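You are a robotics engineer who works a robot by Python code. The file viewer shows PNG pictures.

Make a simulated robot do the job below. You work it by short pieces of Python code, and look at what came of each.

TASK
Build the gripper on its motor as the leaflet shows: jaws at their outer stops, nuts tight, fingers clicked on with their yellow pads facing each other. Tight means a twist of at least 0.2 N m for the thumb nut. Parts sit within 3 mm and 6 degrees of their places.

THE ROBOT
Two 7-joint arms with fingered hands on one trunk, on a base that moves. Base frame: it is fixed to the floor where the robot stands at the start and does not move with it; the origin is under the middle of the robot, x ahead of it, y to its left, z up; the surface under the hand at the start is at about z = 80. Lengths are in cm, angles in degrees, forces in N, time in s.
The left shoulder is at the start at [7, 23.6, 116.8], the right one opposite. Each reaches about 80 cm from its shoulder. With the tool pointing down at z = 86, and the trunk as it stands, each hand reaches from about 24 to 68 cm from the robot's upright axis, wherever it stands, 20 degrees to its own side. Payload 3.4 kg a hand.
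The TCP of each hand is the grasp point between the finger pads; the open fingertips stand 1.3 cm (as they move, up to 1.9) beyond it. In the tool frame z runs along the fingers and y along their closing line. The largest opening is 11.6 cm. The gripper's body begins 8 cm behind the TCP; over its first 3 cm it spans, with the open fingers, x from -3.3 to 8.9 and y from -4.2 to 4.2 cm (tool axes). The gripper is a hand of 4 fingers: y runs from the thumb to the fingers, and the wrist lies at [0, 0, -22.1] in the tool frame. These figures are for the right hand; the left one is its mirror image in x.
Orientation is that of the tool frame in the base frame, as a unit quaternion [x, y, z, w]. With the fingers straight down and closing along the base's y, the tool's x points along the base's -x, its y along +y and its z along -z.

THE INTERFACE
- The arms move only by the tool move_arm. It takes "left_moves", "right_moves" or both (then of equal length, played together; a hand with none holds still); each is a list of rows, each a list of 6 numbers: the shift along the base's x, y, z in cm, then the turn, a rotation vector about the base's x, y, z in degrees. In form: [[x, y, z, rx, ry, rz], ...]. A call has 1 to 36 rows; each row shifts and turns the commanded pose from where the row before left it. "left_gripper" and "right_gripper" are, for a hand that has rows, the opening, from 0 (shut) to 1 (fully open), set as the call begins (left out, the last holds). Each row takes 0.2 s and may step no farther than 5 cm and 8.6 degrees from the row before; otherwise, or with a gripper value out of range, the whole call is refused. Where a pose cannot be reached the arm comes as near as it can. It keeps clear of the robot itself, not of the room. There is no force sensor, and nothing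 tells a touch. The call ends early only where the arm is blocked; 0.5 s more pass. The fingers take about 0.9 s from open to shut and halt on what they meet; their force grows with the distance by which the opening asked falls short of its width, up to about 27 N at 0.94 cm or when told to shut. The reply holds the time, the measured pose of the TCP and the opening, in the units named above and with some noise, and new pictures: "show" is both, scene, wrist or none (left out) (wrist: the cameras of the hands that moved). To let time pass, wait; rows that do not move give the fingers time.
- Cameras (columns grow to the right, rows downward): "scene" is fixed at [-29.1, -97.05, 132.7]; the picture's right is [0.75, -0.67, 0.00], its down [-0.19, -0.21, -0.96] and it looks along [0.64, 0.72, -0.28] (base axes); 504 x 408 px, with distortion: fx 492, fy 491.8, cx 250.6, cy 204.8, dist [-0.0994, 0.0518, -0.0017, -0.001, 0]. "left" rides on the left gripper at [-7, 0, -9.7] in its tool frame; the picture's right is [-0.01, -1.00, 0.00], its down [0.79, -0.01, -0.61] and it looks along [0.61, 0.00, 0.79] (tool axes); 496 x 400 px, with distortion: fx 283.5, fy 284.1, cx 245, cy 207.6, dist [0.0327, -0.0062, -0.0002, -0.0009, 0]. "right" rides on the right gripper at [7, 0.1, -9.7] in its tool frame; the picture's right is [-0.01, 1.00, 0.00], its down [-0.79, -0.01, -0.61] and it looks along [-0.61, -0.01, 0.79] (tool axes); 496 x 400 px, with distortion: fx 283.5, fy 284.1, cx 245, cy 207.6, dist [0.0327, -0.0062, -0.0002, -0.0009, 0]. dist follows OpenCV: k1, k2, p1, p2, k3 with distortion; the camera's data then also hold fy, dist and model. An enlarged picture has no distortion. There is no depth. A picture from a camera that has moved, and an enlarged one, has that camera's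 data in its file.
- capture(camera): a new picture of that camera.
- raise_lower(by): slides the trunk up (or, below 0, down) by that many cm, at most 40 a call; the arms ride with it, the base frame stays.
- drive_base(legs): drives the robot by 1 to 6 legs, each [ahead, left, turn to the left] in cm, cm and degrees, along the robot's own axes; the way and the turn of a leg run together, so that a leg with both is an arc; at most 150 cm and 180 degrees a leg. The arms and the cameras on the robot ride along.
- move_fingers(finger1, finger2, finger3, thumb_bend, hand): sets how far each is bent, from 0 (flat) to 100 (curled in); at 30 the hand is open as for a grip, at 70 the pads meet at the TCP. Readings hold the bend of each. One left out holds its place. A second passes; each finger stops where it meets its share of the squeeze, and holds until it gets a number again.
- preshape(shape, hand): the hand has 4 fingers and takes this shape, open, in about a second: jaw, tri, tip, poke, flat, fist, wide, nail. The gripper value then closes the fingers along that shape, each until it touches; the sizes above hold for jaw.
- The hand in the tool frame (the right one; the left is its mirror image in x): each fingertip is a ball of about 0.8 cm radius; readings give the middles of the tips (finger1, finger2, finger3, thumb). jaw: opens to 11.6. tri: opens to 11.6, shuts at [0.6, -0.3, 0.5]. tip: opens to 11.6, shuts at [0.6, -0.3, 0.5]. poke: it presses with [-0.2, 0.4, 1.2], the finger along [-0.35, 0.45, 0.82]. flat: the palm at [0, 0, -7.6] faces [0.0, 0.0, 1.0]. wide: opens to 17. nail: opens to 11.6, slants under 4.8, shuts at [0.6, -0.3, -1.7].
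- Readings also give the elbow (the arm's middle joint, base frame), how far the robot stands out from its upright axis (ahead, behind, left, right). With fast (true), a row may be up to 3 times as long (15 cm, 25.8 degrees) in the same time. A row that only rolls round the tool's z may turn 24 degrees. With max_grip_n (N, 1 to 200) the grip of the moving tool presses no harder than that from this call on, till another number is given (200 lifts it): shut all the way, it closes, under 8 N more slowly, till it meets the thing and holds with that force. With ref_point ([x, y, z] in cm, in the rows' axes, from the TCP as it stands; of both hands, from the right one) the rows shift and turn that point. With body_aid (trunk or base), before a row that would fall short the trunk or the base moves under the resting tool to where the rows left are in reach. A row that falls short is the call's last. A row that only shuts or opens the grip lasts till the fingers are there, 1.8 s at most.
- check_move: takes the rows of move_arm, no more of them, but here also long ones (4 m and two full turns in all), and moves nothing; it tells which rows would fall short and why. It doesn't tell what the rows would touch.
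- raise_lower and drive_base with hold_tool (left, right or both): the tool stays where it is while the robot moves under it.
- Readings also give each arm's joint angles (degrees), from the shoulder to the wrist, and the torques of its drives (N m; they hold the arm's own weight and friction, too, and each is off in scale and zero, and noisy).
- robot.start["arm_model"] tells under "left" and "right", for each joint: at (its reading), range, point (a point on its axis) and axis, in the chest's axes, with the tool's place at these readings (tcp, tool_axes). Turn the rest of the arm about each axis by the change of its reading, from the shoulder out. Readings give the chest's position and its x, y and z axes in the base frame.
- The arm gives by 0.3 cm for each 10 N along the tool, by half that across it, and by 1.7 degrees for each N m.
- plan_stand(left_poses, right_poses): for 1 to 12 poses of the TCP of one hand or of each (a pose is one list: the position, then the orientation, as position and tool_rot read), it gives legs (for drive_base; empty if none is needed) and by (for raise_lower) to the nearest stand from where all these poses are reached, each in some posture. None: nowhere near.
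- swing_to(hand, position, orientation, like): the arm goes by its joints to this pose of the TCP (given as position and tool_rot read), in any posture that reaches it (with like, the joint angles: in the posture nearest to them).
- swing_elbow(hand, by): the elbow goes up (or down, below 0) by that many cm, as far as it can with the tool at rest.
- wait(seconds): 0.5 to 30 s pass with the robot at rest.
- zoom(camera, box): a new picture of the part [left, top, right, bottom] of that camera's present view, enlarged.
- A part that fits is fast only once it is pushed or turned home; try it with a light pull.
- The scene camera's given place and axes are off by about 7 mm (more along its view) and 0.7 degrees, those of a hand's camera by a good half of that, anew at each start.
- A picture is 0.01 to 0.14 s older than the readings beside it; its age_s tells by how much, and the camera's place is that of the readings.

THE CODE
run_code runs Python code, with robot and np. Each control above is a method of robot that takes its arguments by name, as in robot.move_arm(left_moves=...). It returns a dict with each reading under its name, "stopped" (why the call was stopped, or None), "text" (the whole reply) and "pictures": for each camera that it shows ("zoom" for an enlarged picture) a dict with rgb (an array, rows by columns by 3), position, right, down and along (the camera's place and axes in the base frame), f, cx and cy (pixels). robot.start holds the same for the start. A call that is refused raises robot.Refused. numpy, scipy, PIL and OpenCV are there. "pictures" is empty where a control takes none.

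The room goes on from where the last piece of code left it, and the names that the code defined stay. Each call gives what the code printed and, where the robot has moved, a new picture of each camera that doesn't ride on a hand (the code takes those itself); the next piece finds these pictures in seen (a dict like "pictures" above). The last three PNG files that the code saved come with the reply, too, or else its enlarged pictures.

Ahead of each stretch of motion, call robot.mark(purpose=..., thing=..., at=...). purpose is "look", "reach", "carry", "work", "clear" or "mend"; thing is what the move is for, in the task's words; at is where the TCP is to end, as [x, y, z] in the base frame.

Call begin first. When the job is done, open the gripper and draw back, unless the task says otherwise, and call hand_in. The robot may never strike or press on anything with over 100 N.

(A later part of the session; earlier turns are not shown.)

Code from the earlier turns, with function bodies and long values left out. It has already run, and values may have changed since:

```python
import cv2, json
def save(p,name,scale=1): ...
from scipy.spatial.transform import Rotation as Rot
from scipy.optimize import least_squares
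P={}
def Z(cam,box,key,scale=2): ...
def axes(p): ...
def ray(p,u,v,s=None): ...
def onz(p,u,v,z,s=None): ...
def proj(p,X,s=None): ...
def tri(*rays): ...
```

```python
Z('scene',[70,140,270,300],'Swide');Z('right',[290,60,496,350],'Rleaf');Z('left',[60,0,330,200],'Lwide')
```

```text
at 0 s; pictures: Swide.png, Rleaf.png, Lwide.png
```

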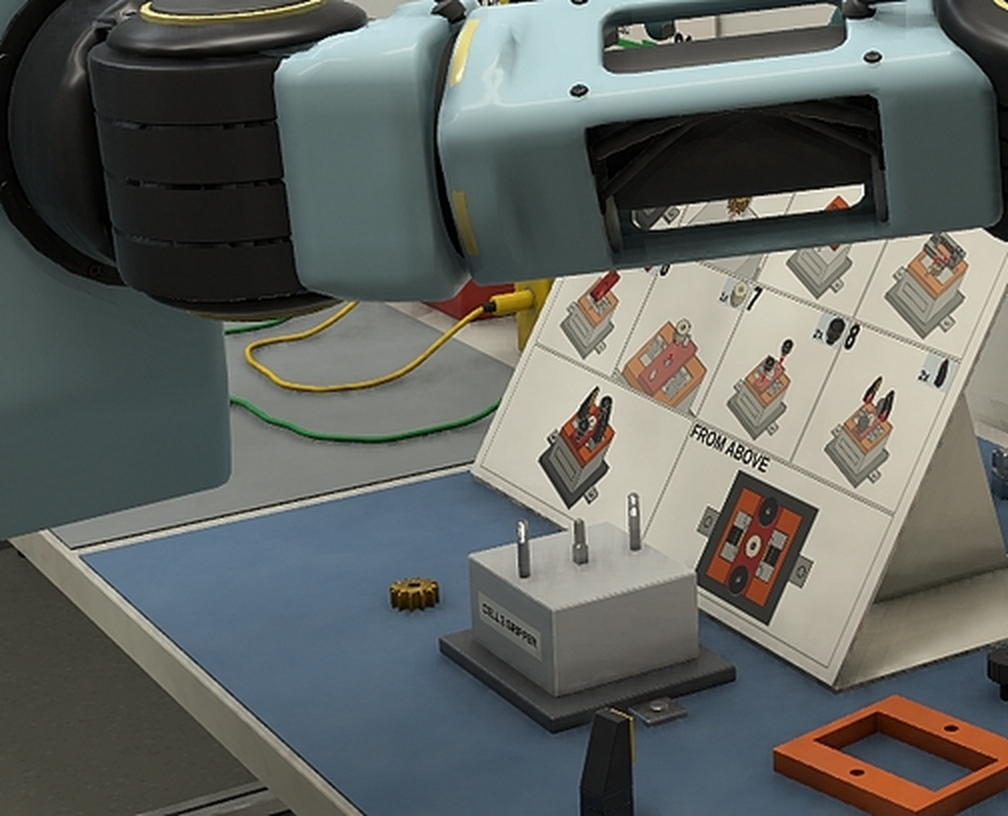

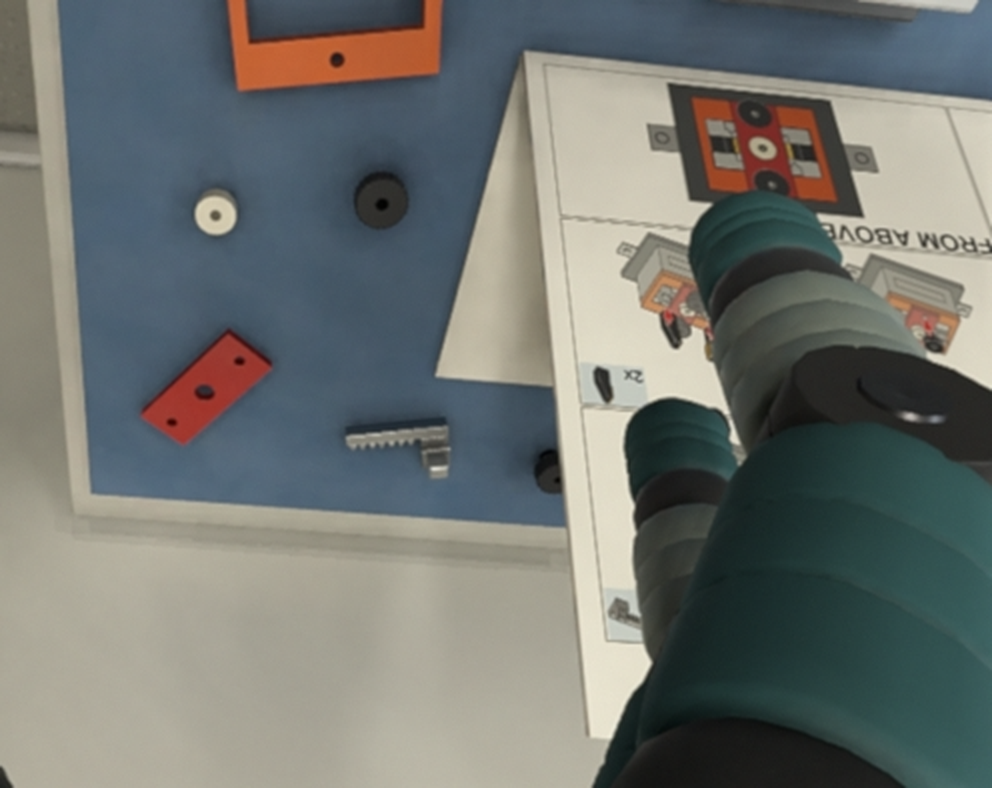

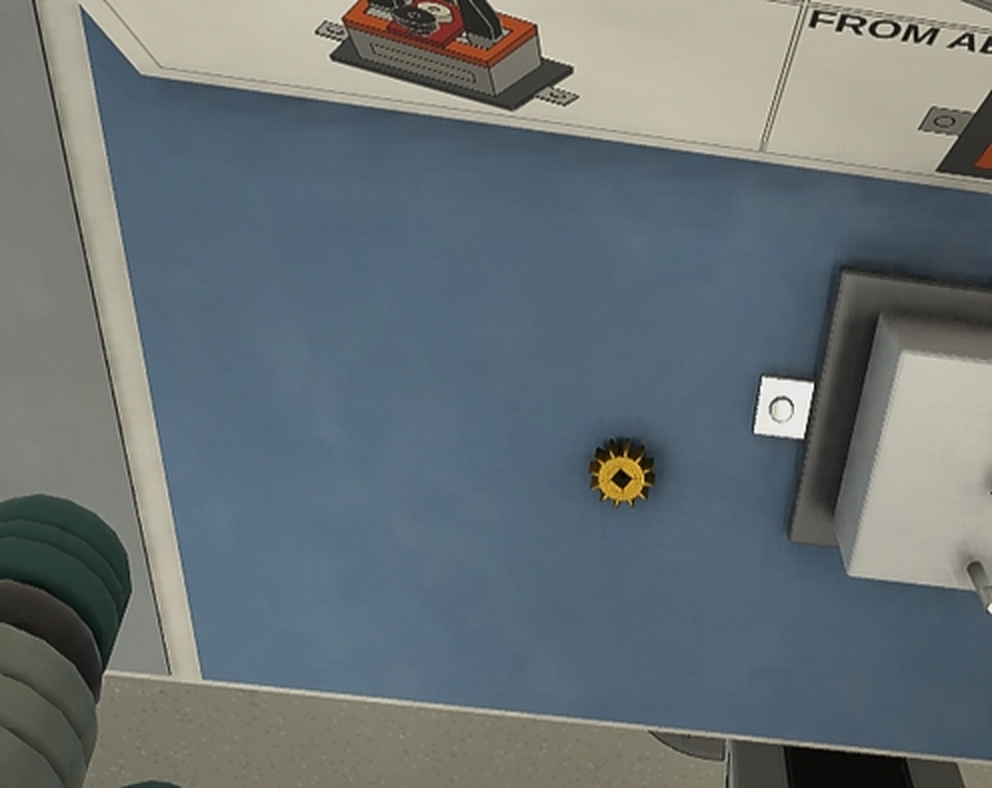

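```python
print('leaf BR',tri(ray(P['Lfr'],257,166),ray(P['Sfr'],197,260),ray(P['Rleaf'],524,52)))
print('leaf BL',tri(ray(P['Lwide'],141,74),ray(P['Swide'],472,470)))
print('leaf foot',tri(ray(P['Rrack'],409,134),ray(P['Sback'],433,481)))
print('row line R',tri(ray(P['Rleaf'],562,217),ray(P['Swide'],894,517)))
print('row line R2',tri(ray(P['Rleaf'],583,406),ray(P['Swide'],961,358)))
a=tri(ray(P['Lfr'],257,166),ray(P['Sfr'],197,260),ray(P['Rleaf'],524,52))[0]
b=tri(ray(P['Rleaf'],562,217),ray(P['Swide'],894,517))[0]; c=tri(ray(P['Rleaf'],583,406),ray(P['Swide'],961,358))[0]
d=(c-b)/np.linalg.norm(c-b); print(d)
print('top R',tri((a,d),ray(P['Rleaf'],589,737)))
for uv in [(90,494),(76,512),(560,526),(60,0)]: print('table',onz(P['Rleaf'],*uv,78.6))
for uv in [(201,680),(170,678),(82,5),(990,756)]: print('table',onz(P['Lwide'],*uv,78.6))
print('finger1',onz(P['Sfin'],410,630,78.6),onz(P['Sfin'],331,595,78.6),onz(P['Sfin'],510,584,78.6))
print('rack2',onz(P['Sback'],165,224,78.6),onz(P['Sback'],268,212,78.6))
print('frame LR',tri(ray(P['Lfr'],881,172),ray(P['Rfr'],498,646)),tri(ray(P['Lfr'],694,610),ray(P['Rfr'],479,155)))
print('stud LR',tri(ray(P['Lmot'],613,403),ray(P['Rmot'],863,537)))
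```

```text
leaf BR (array([45.173, -7.993, 79.915]), [0.501, 0.557, 0.702])
leaf BL (array([49.749, 34.715, 78.791]), [0.093, 0.093])
leaf foot (array([65.184, -9.115, 78.749]), [0.431, 0.431])
row line R (array([50.845, -6.355, 86.868]), [0.234, 0.234])
row line R2 (array([55.239, -6.854, 94.935]), [0.324, 0.324])
[ 0.478 -0.054  0.877]
top R (array([ 59.703,  -9.555, 106.661]), [0.1, 0.1])
table [ 76.095 -33.415  78.6  ]
table [ 77.944 -34.756  78.6  ]
table [79.722  1.667 78.6  ]
table [ 43.468 -29.66   78.6  ]
table [24.178 39.531 78.6  ]
table [24.282 41.051 78.6  ]
table [51.632 36.287 78.6  ]
table [19.803 -0.826 78.6  ]
finger1 [ 27.434 -12.586  78.6  ] [ 27.196 -11.037  78.6  ] [ 29.223 -12.42   78.6  ]
rack2 [72.145  7.883 78.6  ] [74.828  6.718 78.6  ]
frame LR (array([ 45.368, -16.506,  82.104]), [0.069, 0.069]) (array([ 38.922, -16.955,  82.118]), [0.132, 0.132])
stud LR (array([41.3  ,  3.55 , 89.409]), [0.17, 0.17])
at 0 s; pictures: none, as the robot has not moved
```

```python
Z('scene',[0,215,240,408],'Sunder');Z('scene',[160,250,400,408],'Sunder2');Z('left',[150,170,430,400],'Lunder')
for h,pos in [('right',[70.8,-8.7,82]),('right',[72.4,-0.2,82]),('right',[72.5,8,82]),('left',[72.5,8,82]),('left',[73,20,84])]:
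    r=robot.plan_stand(**{h+'_poses':[pos+[0,1,0,0]]}); print(h,pos,r['text'])
```

```text
right [70.8, -8.7, 82] legs: [[22.5, 7.5, 0.0]]
by: 0.0
right [72.4, -0.2, 82] legs: [[22.5, 15.0, 0.0]]
by: 0.0
right [72.5, 8, 82] legs: [[22.5, 22.5, 0.0]]
by: 0.0
left [72.5, 8, 82] legs: [[22.5, 7.5, 0.0], [0.0, 0.0, -15.0]]
by: 0.0
left [73, 20, 84] legs: [[22.5, 7.5, 0.0]]
by: 0.0
at 0 s; pictures: scene, Sunder.png, Sunder2.png, Lunder.png
```

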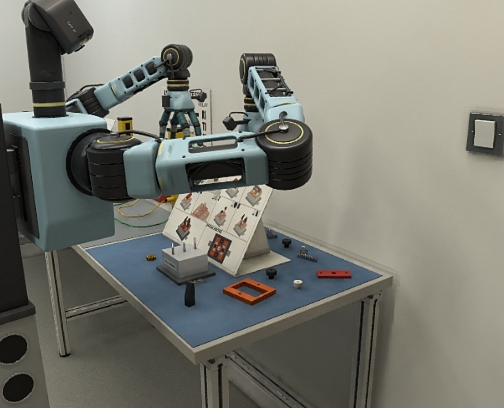

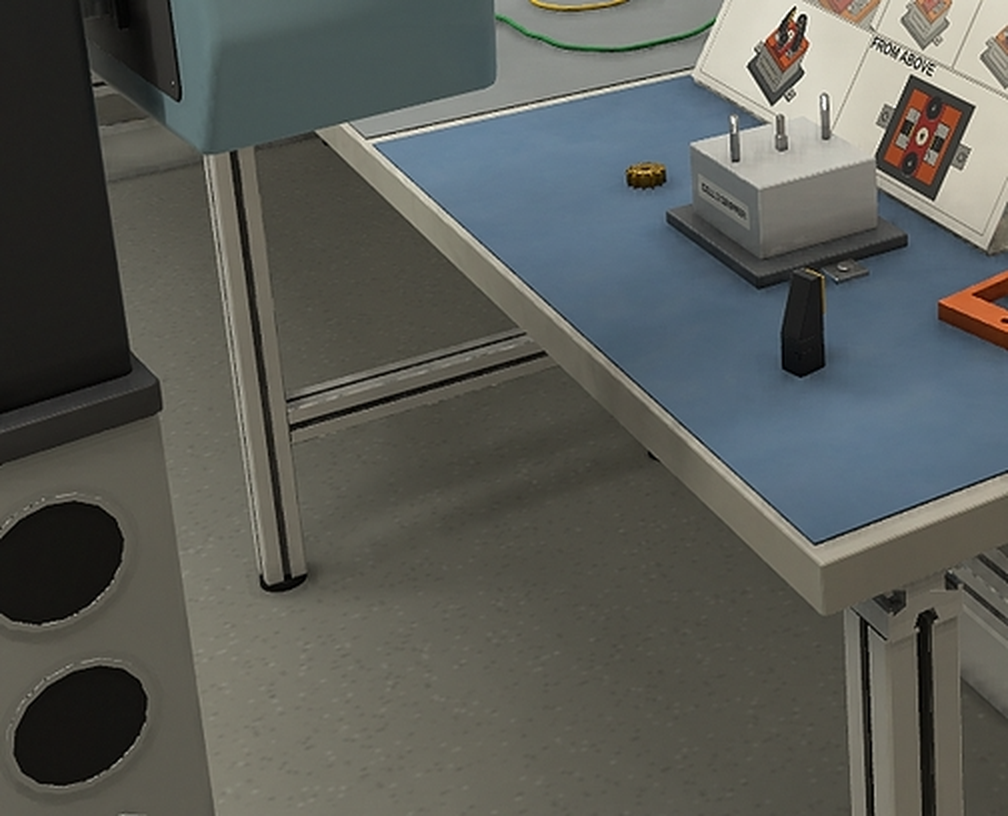

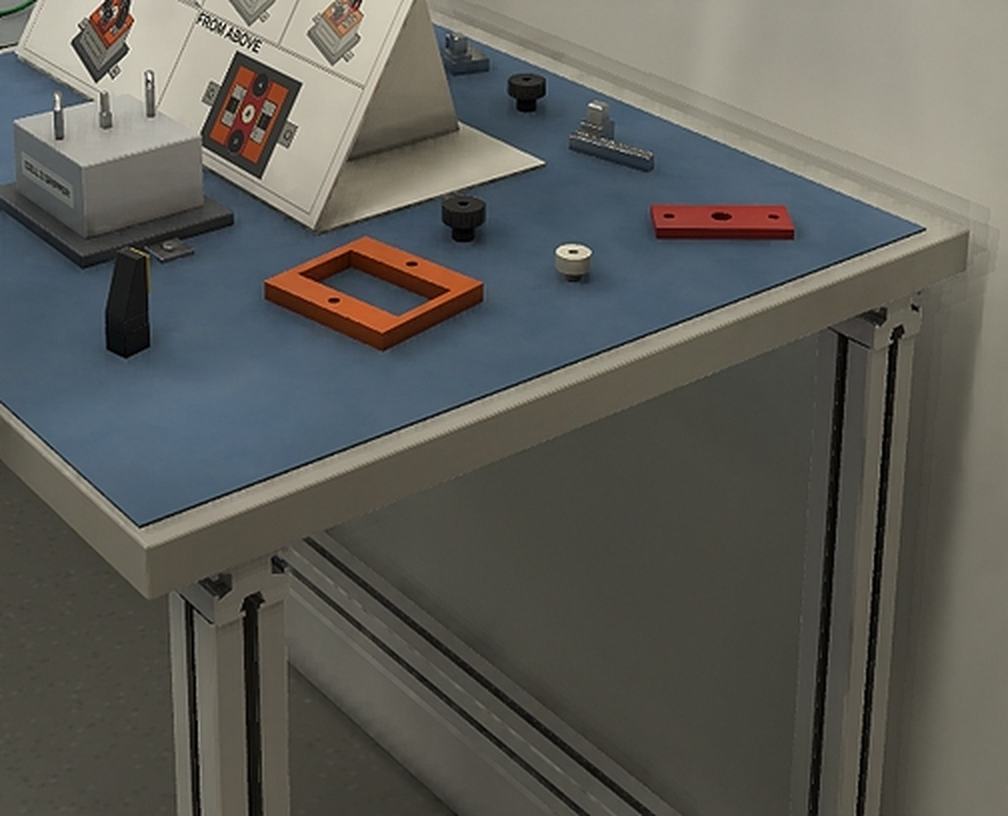

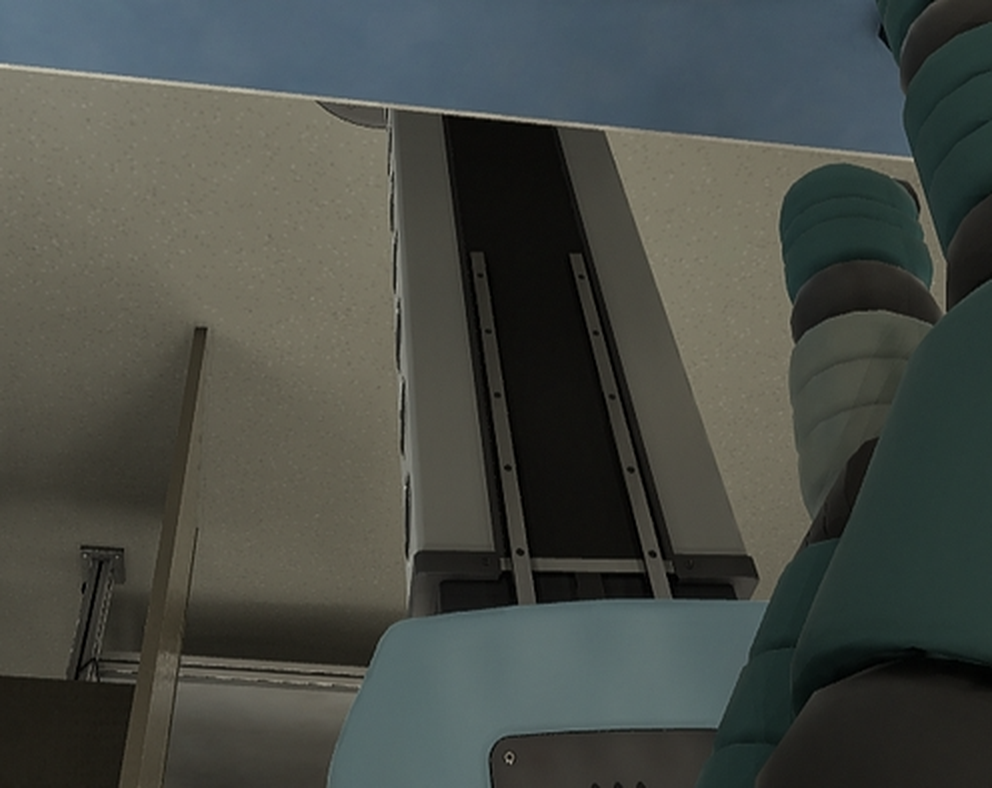

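```python
print('table FR corner',onz(P['Sunder'],822,565,79),onz(P['Sunder'],818,543,79))
print('leg far foot',onz(P['Sunder'],283,585,0))
for z in (76,75): print('leg top',onz(P['Sunder2'],215,590,z),onz(P['Sunder2'],172,592,z),onz(P['Sunder2'],288,560,z))
print('col corner',tri(ray(P['Sunder'],160,388),ray(P['Lunder'],757,560)))
print('wheel',[onz(P['Lunder'],317,102,z) for z in (5,15,25)],[onz(P['Lunder'],385,127,z) for z in (5,15,25)])
print('chest', tri(ray(P['Sunder'],495,80),ray(P['Lunder'],800,800)))
AM=robot.start['arm_model']
def fk(h,q,chest=None):
    m=AM[h]; pts=np.array(m['point'],float); ax=np.array(m['axis'],float); R=np.eye(3); t=np.zeros(3); out=[]
    for i in range(7):
        out.append(R@pts[i]+t)
        Ri=Rot.from_rotvec(ax[i]/np.linalg.norm(ax[i])*np.radians(q[i]-m['at'][i])).as_matrix()
        ti=pts[i]-Ri@pts[i]; t=R@ti+t; R=R@Ri
    tcp=R@np.array(m['tcp'])+t; Rt=R@np.array(m['tool_axes']).T
    out=np.array(out)
    if chest is not None:
        cp,ca=chest; ca=np.array(ca).T; out=out@ca.T+cp; tcp=ca@tcp+cp; Rt=ca@Rt
    return out,tcp,Rt
s=robot.start
print(fk('right',s['right_joint angles'],(np.array(s['chest position']),s['chest axes'])))
r=robot.check_move(left_moves=[[-10.7,2.4,-20,0,0,0],[0,0,-12,0,0,0]]); print(r)
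```

```text
table FR corner [ 17.278 -28.862  79.   ] [ 18.206 -27.229  79.   ]
leg far foot [ 37.243 109.155   0.   ]
leg top [ 20.248 -30.051  76.   ] [ 18.635 -28.826  76.   ] [ 24.378 -30.452  76.   ]
leg top [ 21.118 -28.87   75.   ] [ 19.477 -27.623  75.   ] [ 25.321 -29.277  75.   ]
col corner (array([ -5.887, -10.944,  89.611]), [0.382, 0.382])
wheel [array([-31.756,  19.193,   5.   ]), array([-24.566,  18.907,  15.   ]), array([-17.377,  18.621,  25.   ])] [array([-36.28 ,   9.017,   5.   ]), array([-28.707,   9.594,  15.   ]), array([-21.134,  10.171,  25.   ])]
chest (array([  9.796,  -6.01 , 103.258]), [5.794, 5.794])
(array([[  7.01 , -17.01 , 116.877],
       [  7.01 , -23.7  , 116.876],
       [ 12.631, -29.67 , 117.165],
       [ 27.569, -41.82 , 119.127],
       [ 34.045, -35.537, 123.73 ],
       [ 42.714, -19.002, 132.522],
       [ 42.72 , -19.001, 127.022]]), array([ 42.728, -18.998, 110.372]), array([[-1.   , -0.001,  0.001],
       [-0.001,  1.   , -0.   ],
       [-0.001, -0.   , -1.   ]]))
{'stopped': None, 'text': 'every row is in reach\nleft fingertips at the last pose, as now bent (base frame): [[37.2, 24.7, 80.9], [33.4, 24.7, 80.8], [33.4, 11.5, 80.8], [37.2, 11.5, 80.8]]', 'every row is in reach': '', 'left fingertips at the last pose, as now bent (base frame)': [[37.2, 24.7, 80.9], [33.4, 24.7, 80.8], [33.4, 11.5, 80.8], [37.2, 11.5, 80.8]], 'pictures': {}}
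at 0 s; pictures: scene
```

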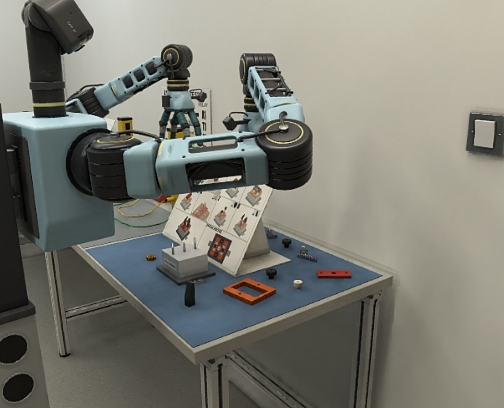

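```python
for k in ['Lmot','Lpin','Lfr','Lwide','Lunder']: print(P[k]['position'],P[k]['right'],P[k]['along'])
for k in ['Rfr','Rmid','Rrack','Rmot','Rleaf']: print(P[k]['position'],P[k]['right'],P[k]['along'])
for i in range(4):
    r=robot.capture(camera='left'); p=r['pictures']['left']; print(r.keys(),p['position'],p['right'],p['along'])
print(s['left_position'],s['left_tool_rot'])
print([a for a in dir(robot) if not a.startswith('_')])
```

```text
[ 53.03  15.82 122.93] [ 0.008 -1.    -0.002] [-0.607 -0.003 -0.795]
[ 53.03  15.82 122.93] [ 0.008 -1.    -0.002] [-0.607 -0.003 -0.795]
[ 53.03  15.82 122.93] [ 0.008 -1.    -0.002] [-0.607 -0.003 -0.795]
[ 53.03  15.82 122.93] [ 0.008 -1.    -0.002] [-0.607 -0.003 -0.795]
[ 53.03  15.82 122.93] [ 0.008 -1.    -0.002] [-0.607 -0.003 -0.795]
[ 36.25 -18.91 119.83] [ 0.009  1.    -0.002] [ 0.606 -0.007 -0.795]
[ 36.25 -18.91 119.83] [ 0.009  1.    -0.002] [ 0.606 -0.007 -0.795]
[ 36.25 -18.91 119.83] [ 0.009  1.    -0.002] [ 0.606 -0.007 -0.795]
[ 36.25 -18.91 119.83] [ 0.009  1.    -0.002] [ 0.606 -0.007 -0.795]
[ 36.25 -18.91 119.83] [ 0.009  1.    -0.002] [ 0.606 -0.007 -0.795]
dict_keys(['stopped', 'text', 'taken', 'pictures']) [ 53.03  15.82 122.93] [ 0.008 -1.    -0.002] [-0.607 -0.003 -0.795]
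dict_keys(['stopped', 'text', 'taken', 'pictures']) [ 53.03  15.82 122.93] [ 0.008 -1.    -0.002] [-0.607 -0.003 -0.795]
dict_keys(['stopped', 'text', 'taken', 'pictures']) [ 53.03  15.82 122.93] [ 0.008 -1.    -0.002] [-0.607 -0.003 -0.795]
dict_keys(['stopped', 'text', 'taken', 'pictures']) [ 53.03  15.82 122.93] [ 0.008 -1.    -0.002] [-0.607 -0.003 -0.795]
[46.18, 15.66, 113.3] [0.0, 1.0, 0.0, 0.0]
['Refused', 'start']
at 0 s; pictures: none, as the robot has not moved
```

```python
Z('left',[305,110,365,158],'Lshaft');Z('scene',[166,236,202,265],'Sshaft');Z('scene',[137,246,165,269],'Spin')
```

```text
at 0 s; pictures: Lshaft.png, Sshaft.png, Spin.png
```

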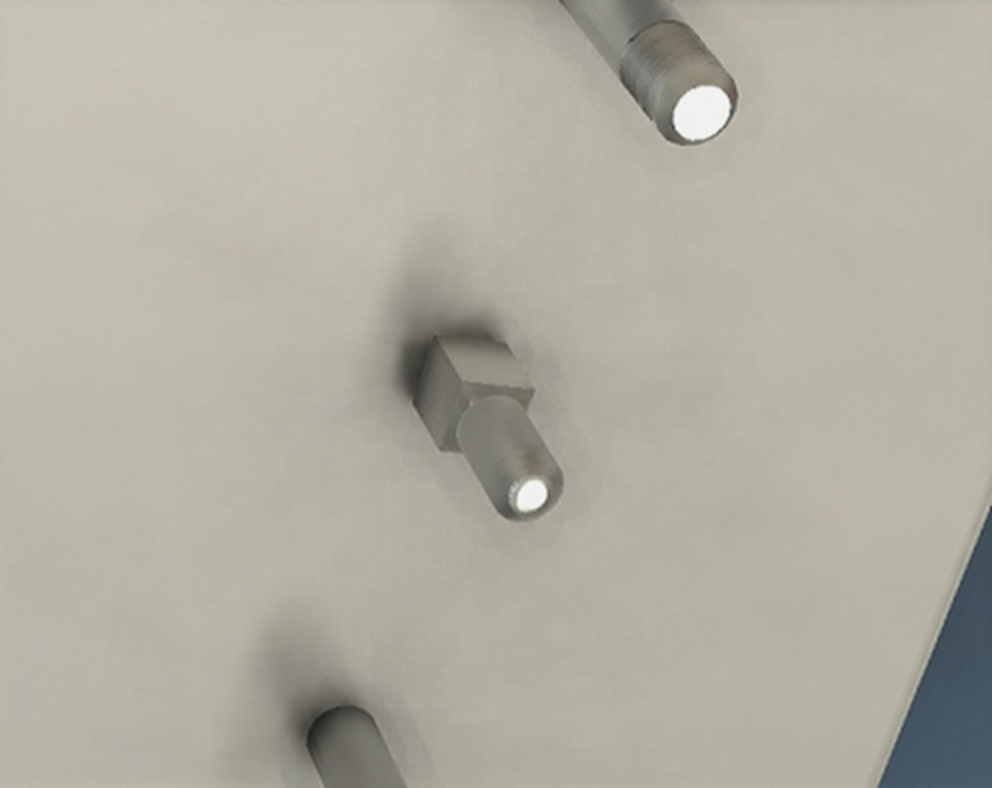

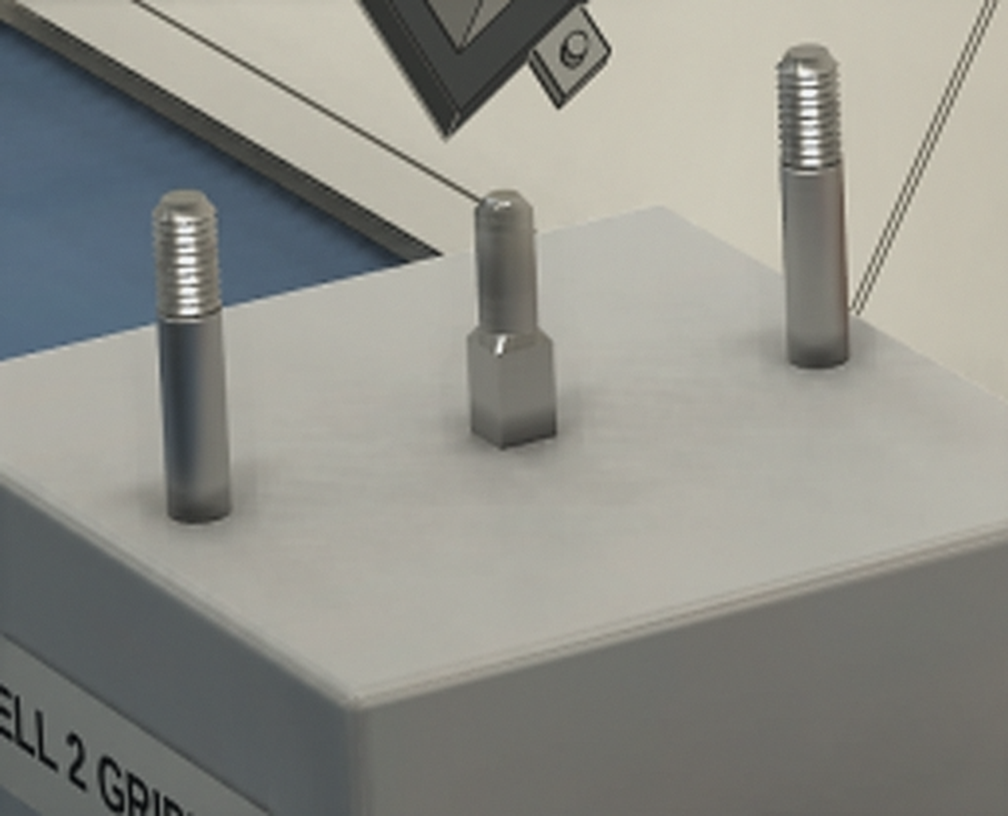

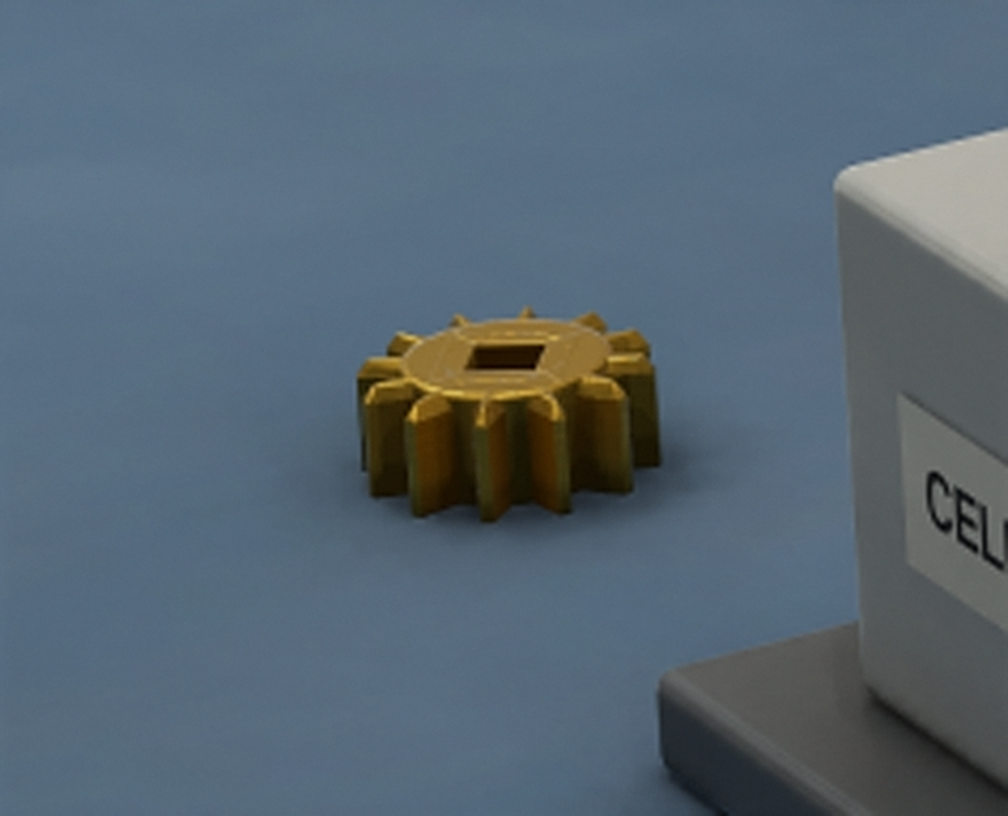

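```python
OBS=[]  # (pic,name,u,v,sigma_px_display)
def ob(pic,**kw):
    for n,uv in kw.items(): OBS.append((pic,n,uv[0],uv[1],uv[2] if len(uv)>2 else 1.5))
ob('Lmot',sF=(613,403),sN=(502,725),sh=(544,557),mNR=(668,714,3),mNL=(243,666,3),mFR=(820,328,3),mFL=(341,265,3))
ob('Lshaft',sF=(702,112),sh=(531,495))
ob('Sshaft',sF=(807,51,3),sN=(184,197,3),sh=(503,195,3),mNR=(354,702,5),mFL=(660,208,5))
ob('Smot',mNL=(268,180,3),mFR=(808,221,3))
ob('Rmot',sF=(863,537),mFR=(184,529,4))
ob('Lpin',pin=(494.5,409.5)); ob('Spin',pin=(506,358,3))
ob('Rfr',hN=(479,155),hF=(498,646),fNR=(136,106),fNL=(821,38),fFL=(798,685),fFR=(206,736),wNR=(204,266),wNL=(765,212),wFL=(756,553),wFR=(237,600))
ob('Sfr',hN=(239,424),hF=(421,339),fNR=(355,500),fNL=(78,380),fFL=(314,274),fFR=(589,383),wNR=(389,463),wNL=(155,362),wFL=(280,306),wFR=(515,402),cap=(800,311),nut1=(543,198),foot=(736,102,2))
ob('Lfr',hF=(881,172),hN=(694,610),fFL=(574,120),fNL=(376,686),wFL=(571,264),wNL=(463,563),wNR=(981,533,2),fNR=(969,652,2))
ob('Rmid',cap=(295,169),nut1=(712,141),bM=(268,613),bN=(356,534),foot=(847,573,2))
ob('Sback',bM=(942,634),bN=(790,633),cap=(513,737),nut1=(194,597),nut2=(377,237),foot=(433,480,2))
ob('Rrack',nut2=(850,507,3),foot=(409,134,2))
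CAL={'scene':np.zeros(6),'left':np.zeros(6),'right':np.zeros(6)}
PT={}; PD={}
SAMEZ=[['mNR','mNL','mFR','mFL'],['sF','sN'],['hN','hF','fNR','fNL','fFL','fFR','wNR','wNL','wFL','wFR'],['bM','bN'],['nut1','nut2']]
def posekey(p): return (p['cam'],)+tuple(np.round(p['position'],2))+tuple(np.round(p['right'],4))
def corr(p,cal=None,pd=None):
    c=(CAL if cal is None else cal)[p['cam']]; R=axes(p); q=dict(p)
    d=(PD if pd is None else pd).get(posekey(p),np.zeros(6))
    R2=R@Rot.from_rotvec(np.radians(c[3:]+d[3:])).as_matrix()
    q['position']=np.array(p['position'])+R@(c[:3]+d[:3]); q['right'],q['down'],q['along']=R2.T
    return q
def C(k): return corr(P[k])
EXTRA=[]
def BA(verbose=True,sp=0.04,sr=0.06):
    global CAL,PD
    from collections import Counter
    cnt=Counter((o[1]) for o in OBS); names=[n for n in cnt if len(set(posekey(P[o[0]]) for o in OBS if o[1]==n))>1]
    obs=[o for o in OBS if o[1] in names]
    for n in names:
        if n not in PT: PT[n]=tri(*[ray(C(o[0]),o[2],o[3]) for o in obs if o[1]==n])[0]
    pk=sorted(set(posekey(P[o[0]]) for o in obs if P[o[0]]['cam']!='scene'))
    cams=['scene','left','right']
    x0=np.concatenate([CAL[c] for c in cams]+[PD.get(k,np.zeros(6)) for k in pk]+[PT[n] for n in names])
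    bypic={}
    for o in obs: bypic.setdefault(o[0],[]).append(o)
    def unpack(x):
        cal={c:x[6*i:6*i+6] for i,c in enumerate(cams)}; pd={k:x[18+6*i:24+6*i] for i,k in enumerate(pk)}
        b=18+6*len(pk); pt={n:x[b+3*i:b+3*i+3] for i,n in enumerate(names)}; return cal,pd,pt
    def res(x):
        cal,pd,pt=unpack(x); r=[]
        for k,os_ in bypic.items():
            q=corr(P[k],cal,pd); uv=proj(q,[pt[o[1]] for o in os_])
            r.append(((uv-np.array([[o[2],o[3]] for o in os_]))/np.array([[o[4]] for o in os_])).ravel())
        r.append(cal['scene']/np.array([.5,.5,.9,.5,.5,.5]))
        for c in ('left','right'): r.append(cal[c]/np.array([.3,.3,.4,.35,.35,.35]))
        for k in pk: r.append(pd[k]/np.array([sp]*3+[sr]*3))
        for g in SAMEZ:
            z=np.array([pt[n][2] for n in g if n in pt])
            if len(z)>1: r.append((z-z.mean())/0.015)
        for f in EXTRA: r.append(np.atleast_1d(f(pt,cal)))
        return np.concatenate(r)
    S=least_squares(res,x0,loss='soft_l1',f_scale=2,x_scale='jac',max_nfev=40)
    CAL,PD,pt=unpack(S.x); PT.update(pt)
    if verbose:
        print('cost',S.cost,'n',len(S.fun))
        cov=np.linalg.pinv(S.jac.T@S.jac); sd=np.sqrt(np.diag(cov))
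        for i,c in enumerate(cams): print(c,CAL[c],'+-',sd[6*i:6*i+6])
        for o in obs:
            e=proj(C(o[0]),PT[o[1]])[0]-o[2:4]
            if np.linalg.norm(e)>3*o[4]: print('  big',o[:2],e)
    return names
names=BA()
for n in names: print(n,PT[n])
def ang(v): return np.degrees(np.arctan2(v[1],v[0]))
print('motor yaw',ang(PT['sF']-PT['sN']),np.linalg.norm(PT['sF']-PT['sN']),'frame yaw',ang(PT['hF']-PT['hN']),np.linalg.norm(PT['hF']-PT['hN']))
c=[onz(C('Lpin'),*uv,PT['pin'][2]) for uv in [(492,375),(531,408),(498,444),(458,411)]]
print([ (round(ang(c[(i+1)%4]-c[i]),1),round(np.linalg.norm(c[(i+1)%4]-c[i]),2)) for i in range(4)])
```

```text
cost 7.028455601568753 n 178
scene [-0.243 -0.491 -0.332  0.377  0.223  0.375] +- [0.384 0.329 0.78  0.114 0.179 0.139]
left [ 0.045 -0.249  0.333  0.061 -0.048 -0.455] +- [0.262 0.267 0.278 0.174 0.183 0.186]
right [-0.021  0.053 -0.19   0.121  0.082 -0.147] +- [0.233 0.236 0.257 0.206 0.224 0.203]
sF [41.314  3.759 89.144]
sN [34.805  4.479 89.143]
sh [38.059  4.129 88.432]
mNR [33.385 -0.15  85.952]
mNL [34.386  9.216 85.952]
mFR [41.724 -0.984 85.953]
mFL [42.721  8.332 85.953]
pin [36.084 18.156 81.13 ]
hN [ 38.955 -16.979  81.276]
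hF [ 45.504 -16.483  81.281]
fNR [ 38.349 -21.819  81.278]
fNL [ 37.621 -12.319  81.276]
fFL [ 46.124 -11.653  81.278]
fFR [ 46.851 -21.168  81.279]
wNR [ 40.279 -20.938  81.274]
wNL [ 39.667 -12.871  81.277]
wFL [ 44.171 -12.525  81.276]
wFR [ 44.8   -20.609  81.274]
cap [ 52.995 -22.577  81.8  ]
nut1 [ 52.173 -14.036  82.415]
foot [64.369 -9.607 80.367]
bM [ 65.168 -24.026  80.899]
bN [ 62.795 -21.739  80.898]
nut2 [71.265 -1.105 82.416]
motor yaw -6.311646432966766 6.548508495904028 frame yaw 4.326993232637477 6.5678877213931806
[(np.float64(-131.2), np.float64(0.63)), (np.float64(138.7), np.float64(0.63)), (np.float64(49.2), np.float64(0.65)), (np.float64(-42.5), np.float64(0.64))]
at 0 s; pictures: none, as the robot has not moved
```

```python
R0=Rot.from_quat([0,1,0,0])
def RZ(y): return Rot.from_euler('z',y,degrees=True)*R0
CMD={'left':[np.array(s['left_position'],float),R0],'right':[np.array(s['right_position'],float),R0]}
LAST=dict(s); LOG=[]
def upd(r):
    LAST.update({k:v for k,v in r.items() if k!='pictures'}); LOG.append({k:v for k,v in r.items() if k not in('pictures','text')})
    if r.get('stopped'): print('STOPPED:',r['stopped'])
    return r
def pose(h): return np.array(LAST[h+'_position'],float),Rot.from_quat(LAST[h+'_tool_rot'])
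def st(h):
    p,R=pose(h); e=(R*R0.inv()).as_euler('xyz',degrees=True)
    print(h,'t',LAST['t'],'pos',p,'rpy',e,'cmd',CMD[h][0],'w',LAST[h+'_gripper_width'],'\n  q',LAST[h+'_joint angles'],'tq',LAST[h+'_joint torques'],'elbow',LAST[h+'_elbow'],'\n  tips',LAST[h+'_fingertips'],'bend',LAST[h+'_bend'])
robot.mark(purpose='reach',thing='pinion',at=[36.1,18.2,81.4])
r=upd(robot.preshape(shape='tri',hand='left')); print(r['text'])
```

```text
t: 0.9
left_position: [46.17, 15.62, 113.25]
left_tool_rot: [0.0, 1.0, 0.0, -0.001]
left_gripper_width: 11.61
left_shape: tri
left_bend: [30.0, 30.0, 30.0, 30.0]
left_fingertips: [[-1.82, 6.63, 0.48], [1.89, 6.64, 0.43], [1.91, -6.58, 0.5], [-1.92, -6.65, 0.44]]
left_joint angles: [100.6, 37.1, -70.3, 93.6, -79.1, 115.2, -29.6]
left_joint torques: [11.62, 0.09, 5.07, -1.0, -0.13, 0.0, 0.2]
left_elbow: [29.93, 37.79, 122.09]
right_position: [43.06, -18.94, 110.29]
right_tool_rot: [0.0, 1.0, 0.0, -0.001]
right_gripper_width: 11.6
right_shape: jaw
right_bend: [30.0, 30.0, 30.0, 30.0]
right_fingertips: [[1.83, 6.6, 0.48], [-1.91, 6.63, 0.6], [-1.93, -6.61, 0.47], [1.89, -6.62, 0.51]]
right_joint angles: [93.0, 46.7, -65.0, 106.2, 100.3, -115.3, -27.7]
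right_joint torques: [11.65, 0.31, 4.77, 0.25, -0.02, -0.03, -0.13]
right_elbow: [27.46, -41.67, 118.75]
trunk travel left (down, up): [-67.5, 26.5]
robot x, y, heading: [0.05, 0.01, -0.0]
stands out: [55.7, 26.3, 45.2, 49.1]
chest position: [0.35, -0.11, 116.87]
chest axes: [[1.0, 0.0, -0.0029], [0.0, 1.0, 0.0002], [0.0029, -0.0002, 1.0]]
at 1 s; pictures: scene
```

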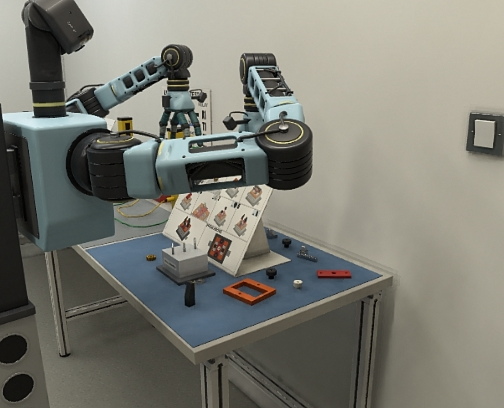

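```python
from scipy.spatial.transform import Slerp
from scipy.interpolate import PchipInterpolator
def path(h,wps,v=3.5,w=7.5,n=None,ease=True):
    """rows through waypoints [(pos,Rot)], smooth"""
    ps=[CMD[h][0]]+[np.array(a,float) for a,_ in wps]; Rs=[CMD[h][1]]+[b for _,b in wps]
    d=[max(np.linalg.norm(ps[i+1]-ps[i])/v,np.degrees((Rs[i+1]*Rs[i].inv()).magnitude())/w,1e-3) for i in range(len(wps))]
    T=np.concatenate([[0],np.cumsum(d)]); f=PchipInterpolator(T,np.array(ps)); sl=Slerp(T,Rot.concatenate(Rs))
    N=n or max(1,int(np.ceil(T[-1]+(1.5 if (ease and T[-1]>1.5) else 0))))
    while True:
        wt=np.ones(N)
        if ease and N>=4: wt[0]=wt[-1]=0.4; wt[1]=wt[-2]=0.85
        t=np.clip(np.concatenate([[0],np.cumsum(wt)])/wt.sum()*T[-1],0,T[-1])
        X=f(t); Q=sl(t)
        rows=np.array([np.concatenate([X[i+1]-X[i],np.degrees((Q[i+1]*Q[i].inv()).as_rotvec())]) for i in range(N)])
        if np.linalg.norm(rows[:,:3],axis=1).max()<4.9 and np.linalg.norm(rows[:,3:],axis=1).max()<8.5: return rows
        N+=1
def apply(h,rows):
    for r_ in rows:
        CMD[h]=[CMD[h][0]+np.array(r_[:3]),Rot.from_rotvec(np.radians(r_[3:]))*CMD[h][1]]
def send(L=None,R=None,lg=None,rg=None,**kw):
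    a=dict(kw)
    if L is not None: a['left_moves']=np.array(L,float).tolist()
    if R is not None: a['right_moves']=np.array(R,float).tolist()
    if lg is not None: a['left_gripper']=float(lg)
    if rg is not None: a['right_gripper']=float(rg)
    r=upd(robot.move_arm(**a))
    for h,rows in (('left',L),('right',R)):
        if rows is not None: apply(h,np.array(rows,float))
    ex=[l for l in r['text'].split('\n') if not l.startswith(('t:','left_','right_','trunk travel','robot x','stands out','chest'))]
    if ex: print('NOTE',ex)
    return r
def go(left=None,right=None,lg=None,rg=None,v=3.5,w=7.5,check=False,**kw):
    L=path('left',left,v,w) if left else None; R=path('right',right,v,w) if right else None
    if L is not None and R is not None:
        n=max(len(L),len(R)); L=path('left',left,v,w,n); R=path('right',right,v,w,n)
        while len(L)<len(R): L=np.vstack([L,np.zeros(6)])
        while len(R)<len(L): R=np.vstack([R,np.zeros(6)])
    if check:
        a={}
        if L is not None:a['left_moves']=L.tolist()
        if R is not None:a['right_moves']=R.tolist()
        t=robot.check_move(**a)['text']; print(len(L if L is not None else R),'rows:',t); return t
    return send(L,R,lg,rg,**kw)
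def cap(cam,key,scale=2):
    p=robot.capture(camera=cam)['pictures'][cam]; p['scale']=scale; p['cam']=cam; P[key]=p; save(p,key+'.png',scale); return p
pin=PT['pin'].copy(); fc=(PT['hN']+PT['hF'])/2
Lw=[([pin[0]-0.4,pin[1]+0.5,89],RZ(-26.5))]; Rw=[([fc[0],fc[1],92],RZ(94.3))]
t=go(Lw,Rw,check=True)
if 'every row is in reach' in t:
    robot.mark(purpose='reach',thing='pinion (left hand) and frame (right hand)',at=Lw[0][0])
    go(Lw,Rw,lg=0.42); st('left'); st('right')
    cap('left','L1');cap('right','R1');Z('scene',[160,140,300,253],'Sleaf')
```

```text
15 rows: every row is in reach
left fingertips at the last pose, as now bent (base frame): [[40.1, 23.7, 88.6], [36.7, 25.4, 88.5], [30.8, 13.6, 88.5], [34.2, 11.9, 88.5]]
right fingertips at the last pose, as now bent (base frame): [[35.7, -19.2, 91.6], [35.4, -15.4, 91.6], [48.6, -14.4, 91.6], [48.8, -18.2, 91.6]]
NOTE ["left joints allow a turn about the tool's z of: [120.0, -220.0]", "right joints allow a turn about the tool's z of: [290.0, -50.0]"]
left t 5.1 pos [35.41 18.7  89.06] rpy [ -0.085  -0.138 -26.35 ] cmd [35.684 18.656 89.   ] w 4.75 
  q [83.2, 61.2, -94.4, 131.4, -99.6, 84.2, -45.5] tq [8.57, 1.19, 5.31, 0.69, -0.1, 0.04, 0.16] elbow [22.74, 46.45, 114.87] 
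  tips [[-1.89, 3.11, 0.54], [1.87, 3.2, 0.49], [1.99, -3.18, 0.48], [-1.91, -3.15, 0.49]] bend [53.0, 53.0, 53.0, 54.0]
right t 5.1 pos [ 42.14 -16.9   91.89] rpy [ 0.072 -0.246 94.134] cmd [ 42.229 -16.731  92.   ] w 11.6 
  q [82.2, 51.3, -86.0, 116.0, 84.7, -90.0, -119.7] tq [12.04, 1.16, 5.62, 1.2, -0.02, -0.07, -0.04] elbow [26.32, -43.25, 114.48] 
  tips [[1.83, 6.6, 0.48], [-1.91, 6.63, 0.6], [-1.93, -6.61, 0.47], [1.89, -6.62, 0.51]] bend [30.0, 30.0, 30.0, 30.0]
at 5 s; pictures: scene, L1.png, R1.png, Sleaf.png
```

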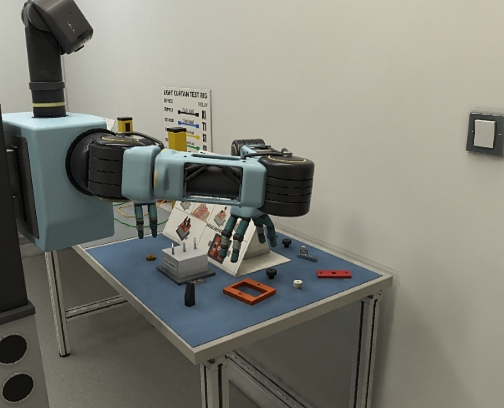

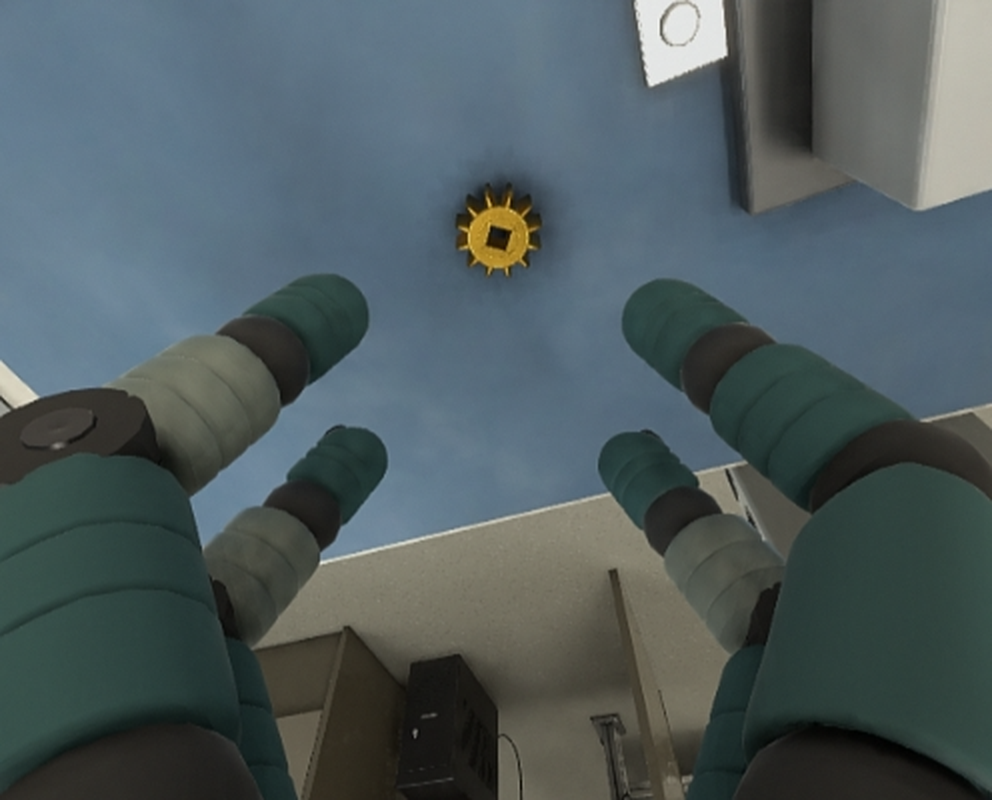

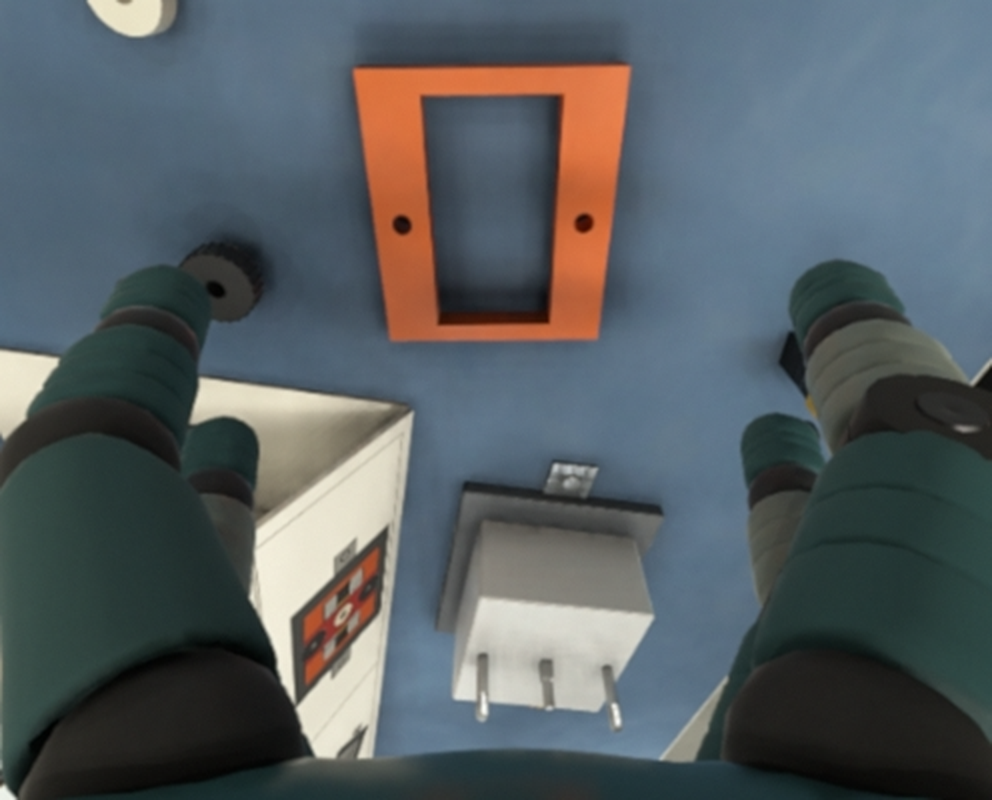

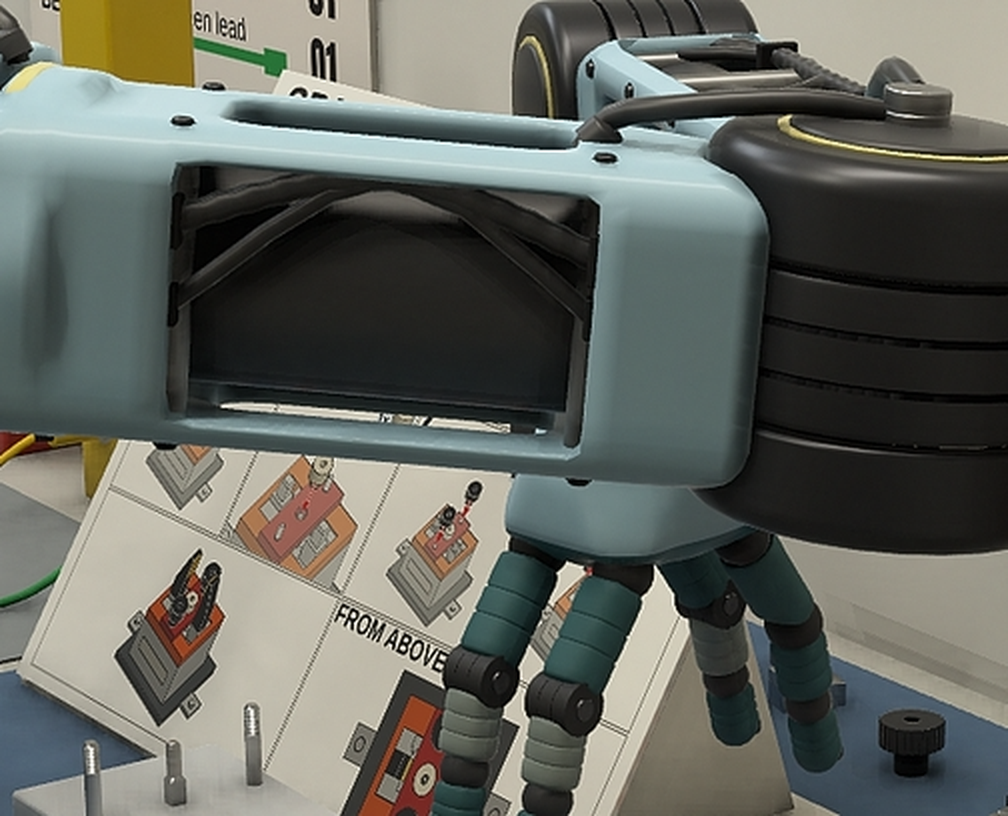

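```python
Z('right',[165,20,335,180],'R1fr');Z('right',[210,270,340,375],'R1mot');Z('left',[208,82,290,148],'L1pin')
def pz(p,y): return list(map(float,p))+RZ(y).as_quat().tolist()
rp=[pz([38,4,87],-6),pz([38,4,90],84),pz([38,4,90],174),pz([70,-9,83],90),pz([71,-1,82],0),pz([65,-24,81],0),pz([42,-17,81],94),pz([28,-12,84],0)]
lp=[pz([38,4,87],-6),pz([38,4,90],84),pz([72,7,83],90),pz([73,20,84],90),pz([36,18,81],0)]
print(robot.plan_stand(left_poses=lp,right_poses=rp)['text'])
```

```text
legs: None
by: None
at 5 s; pictures: scene, R1fr.png, R1mot.png, L1pin.png
```

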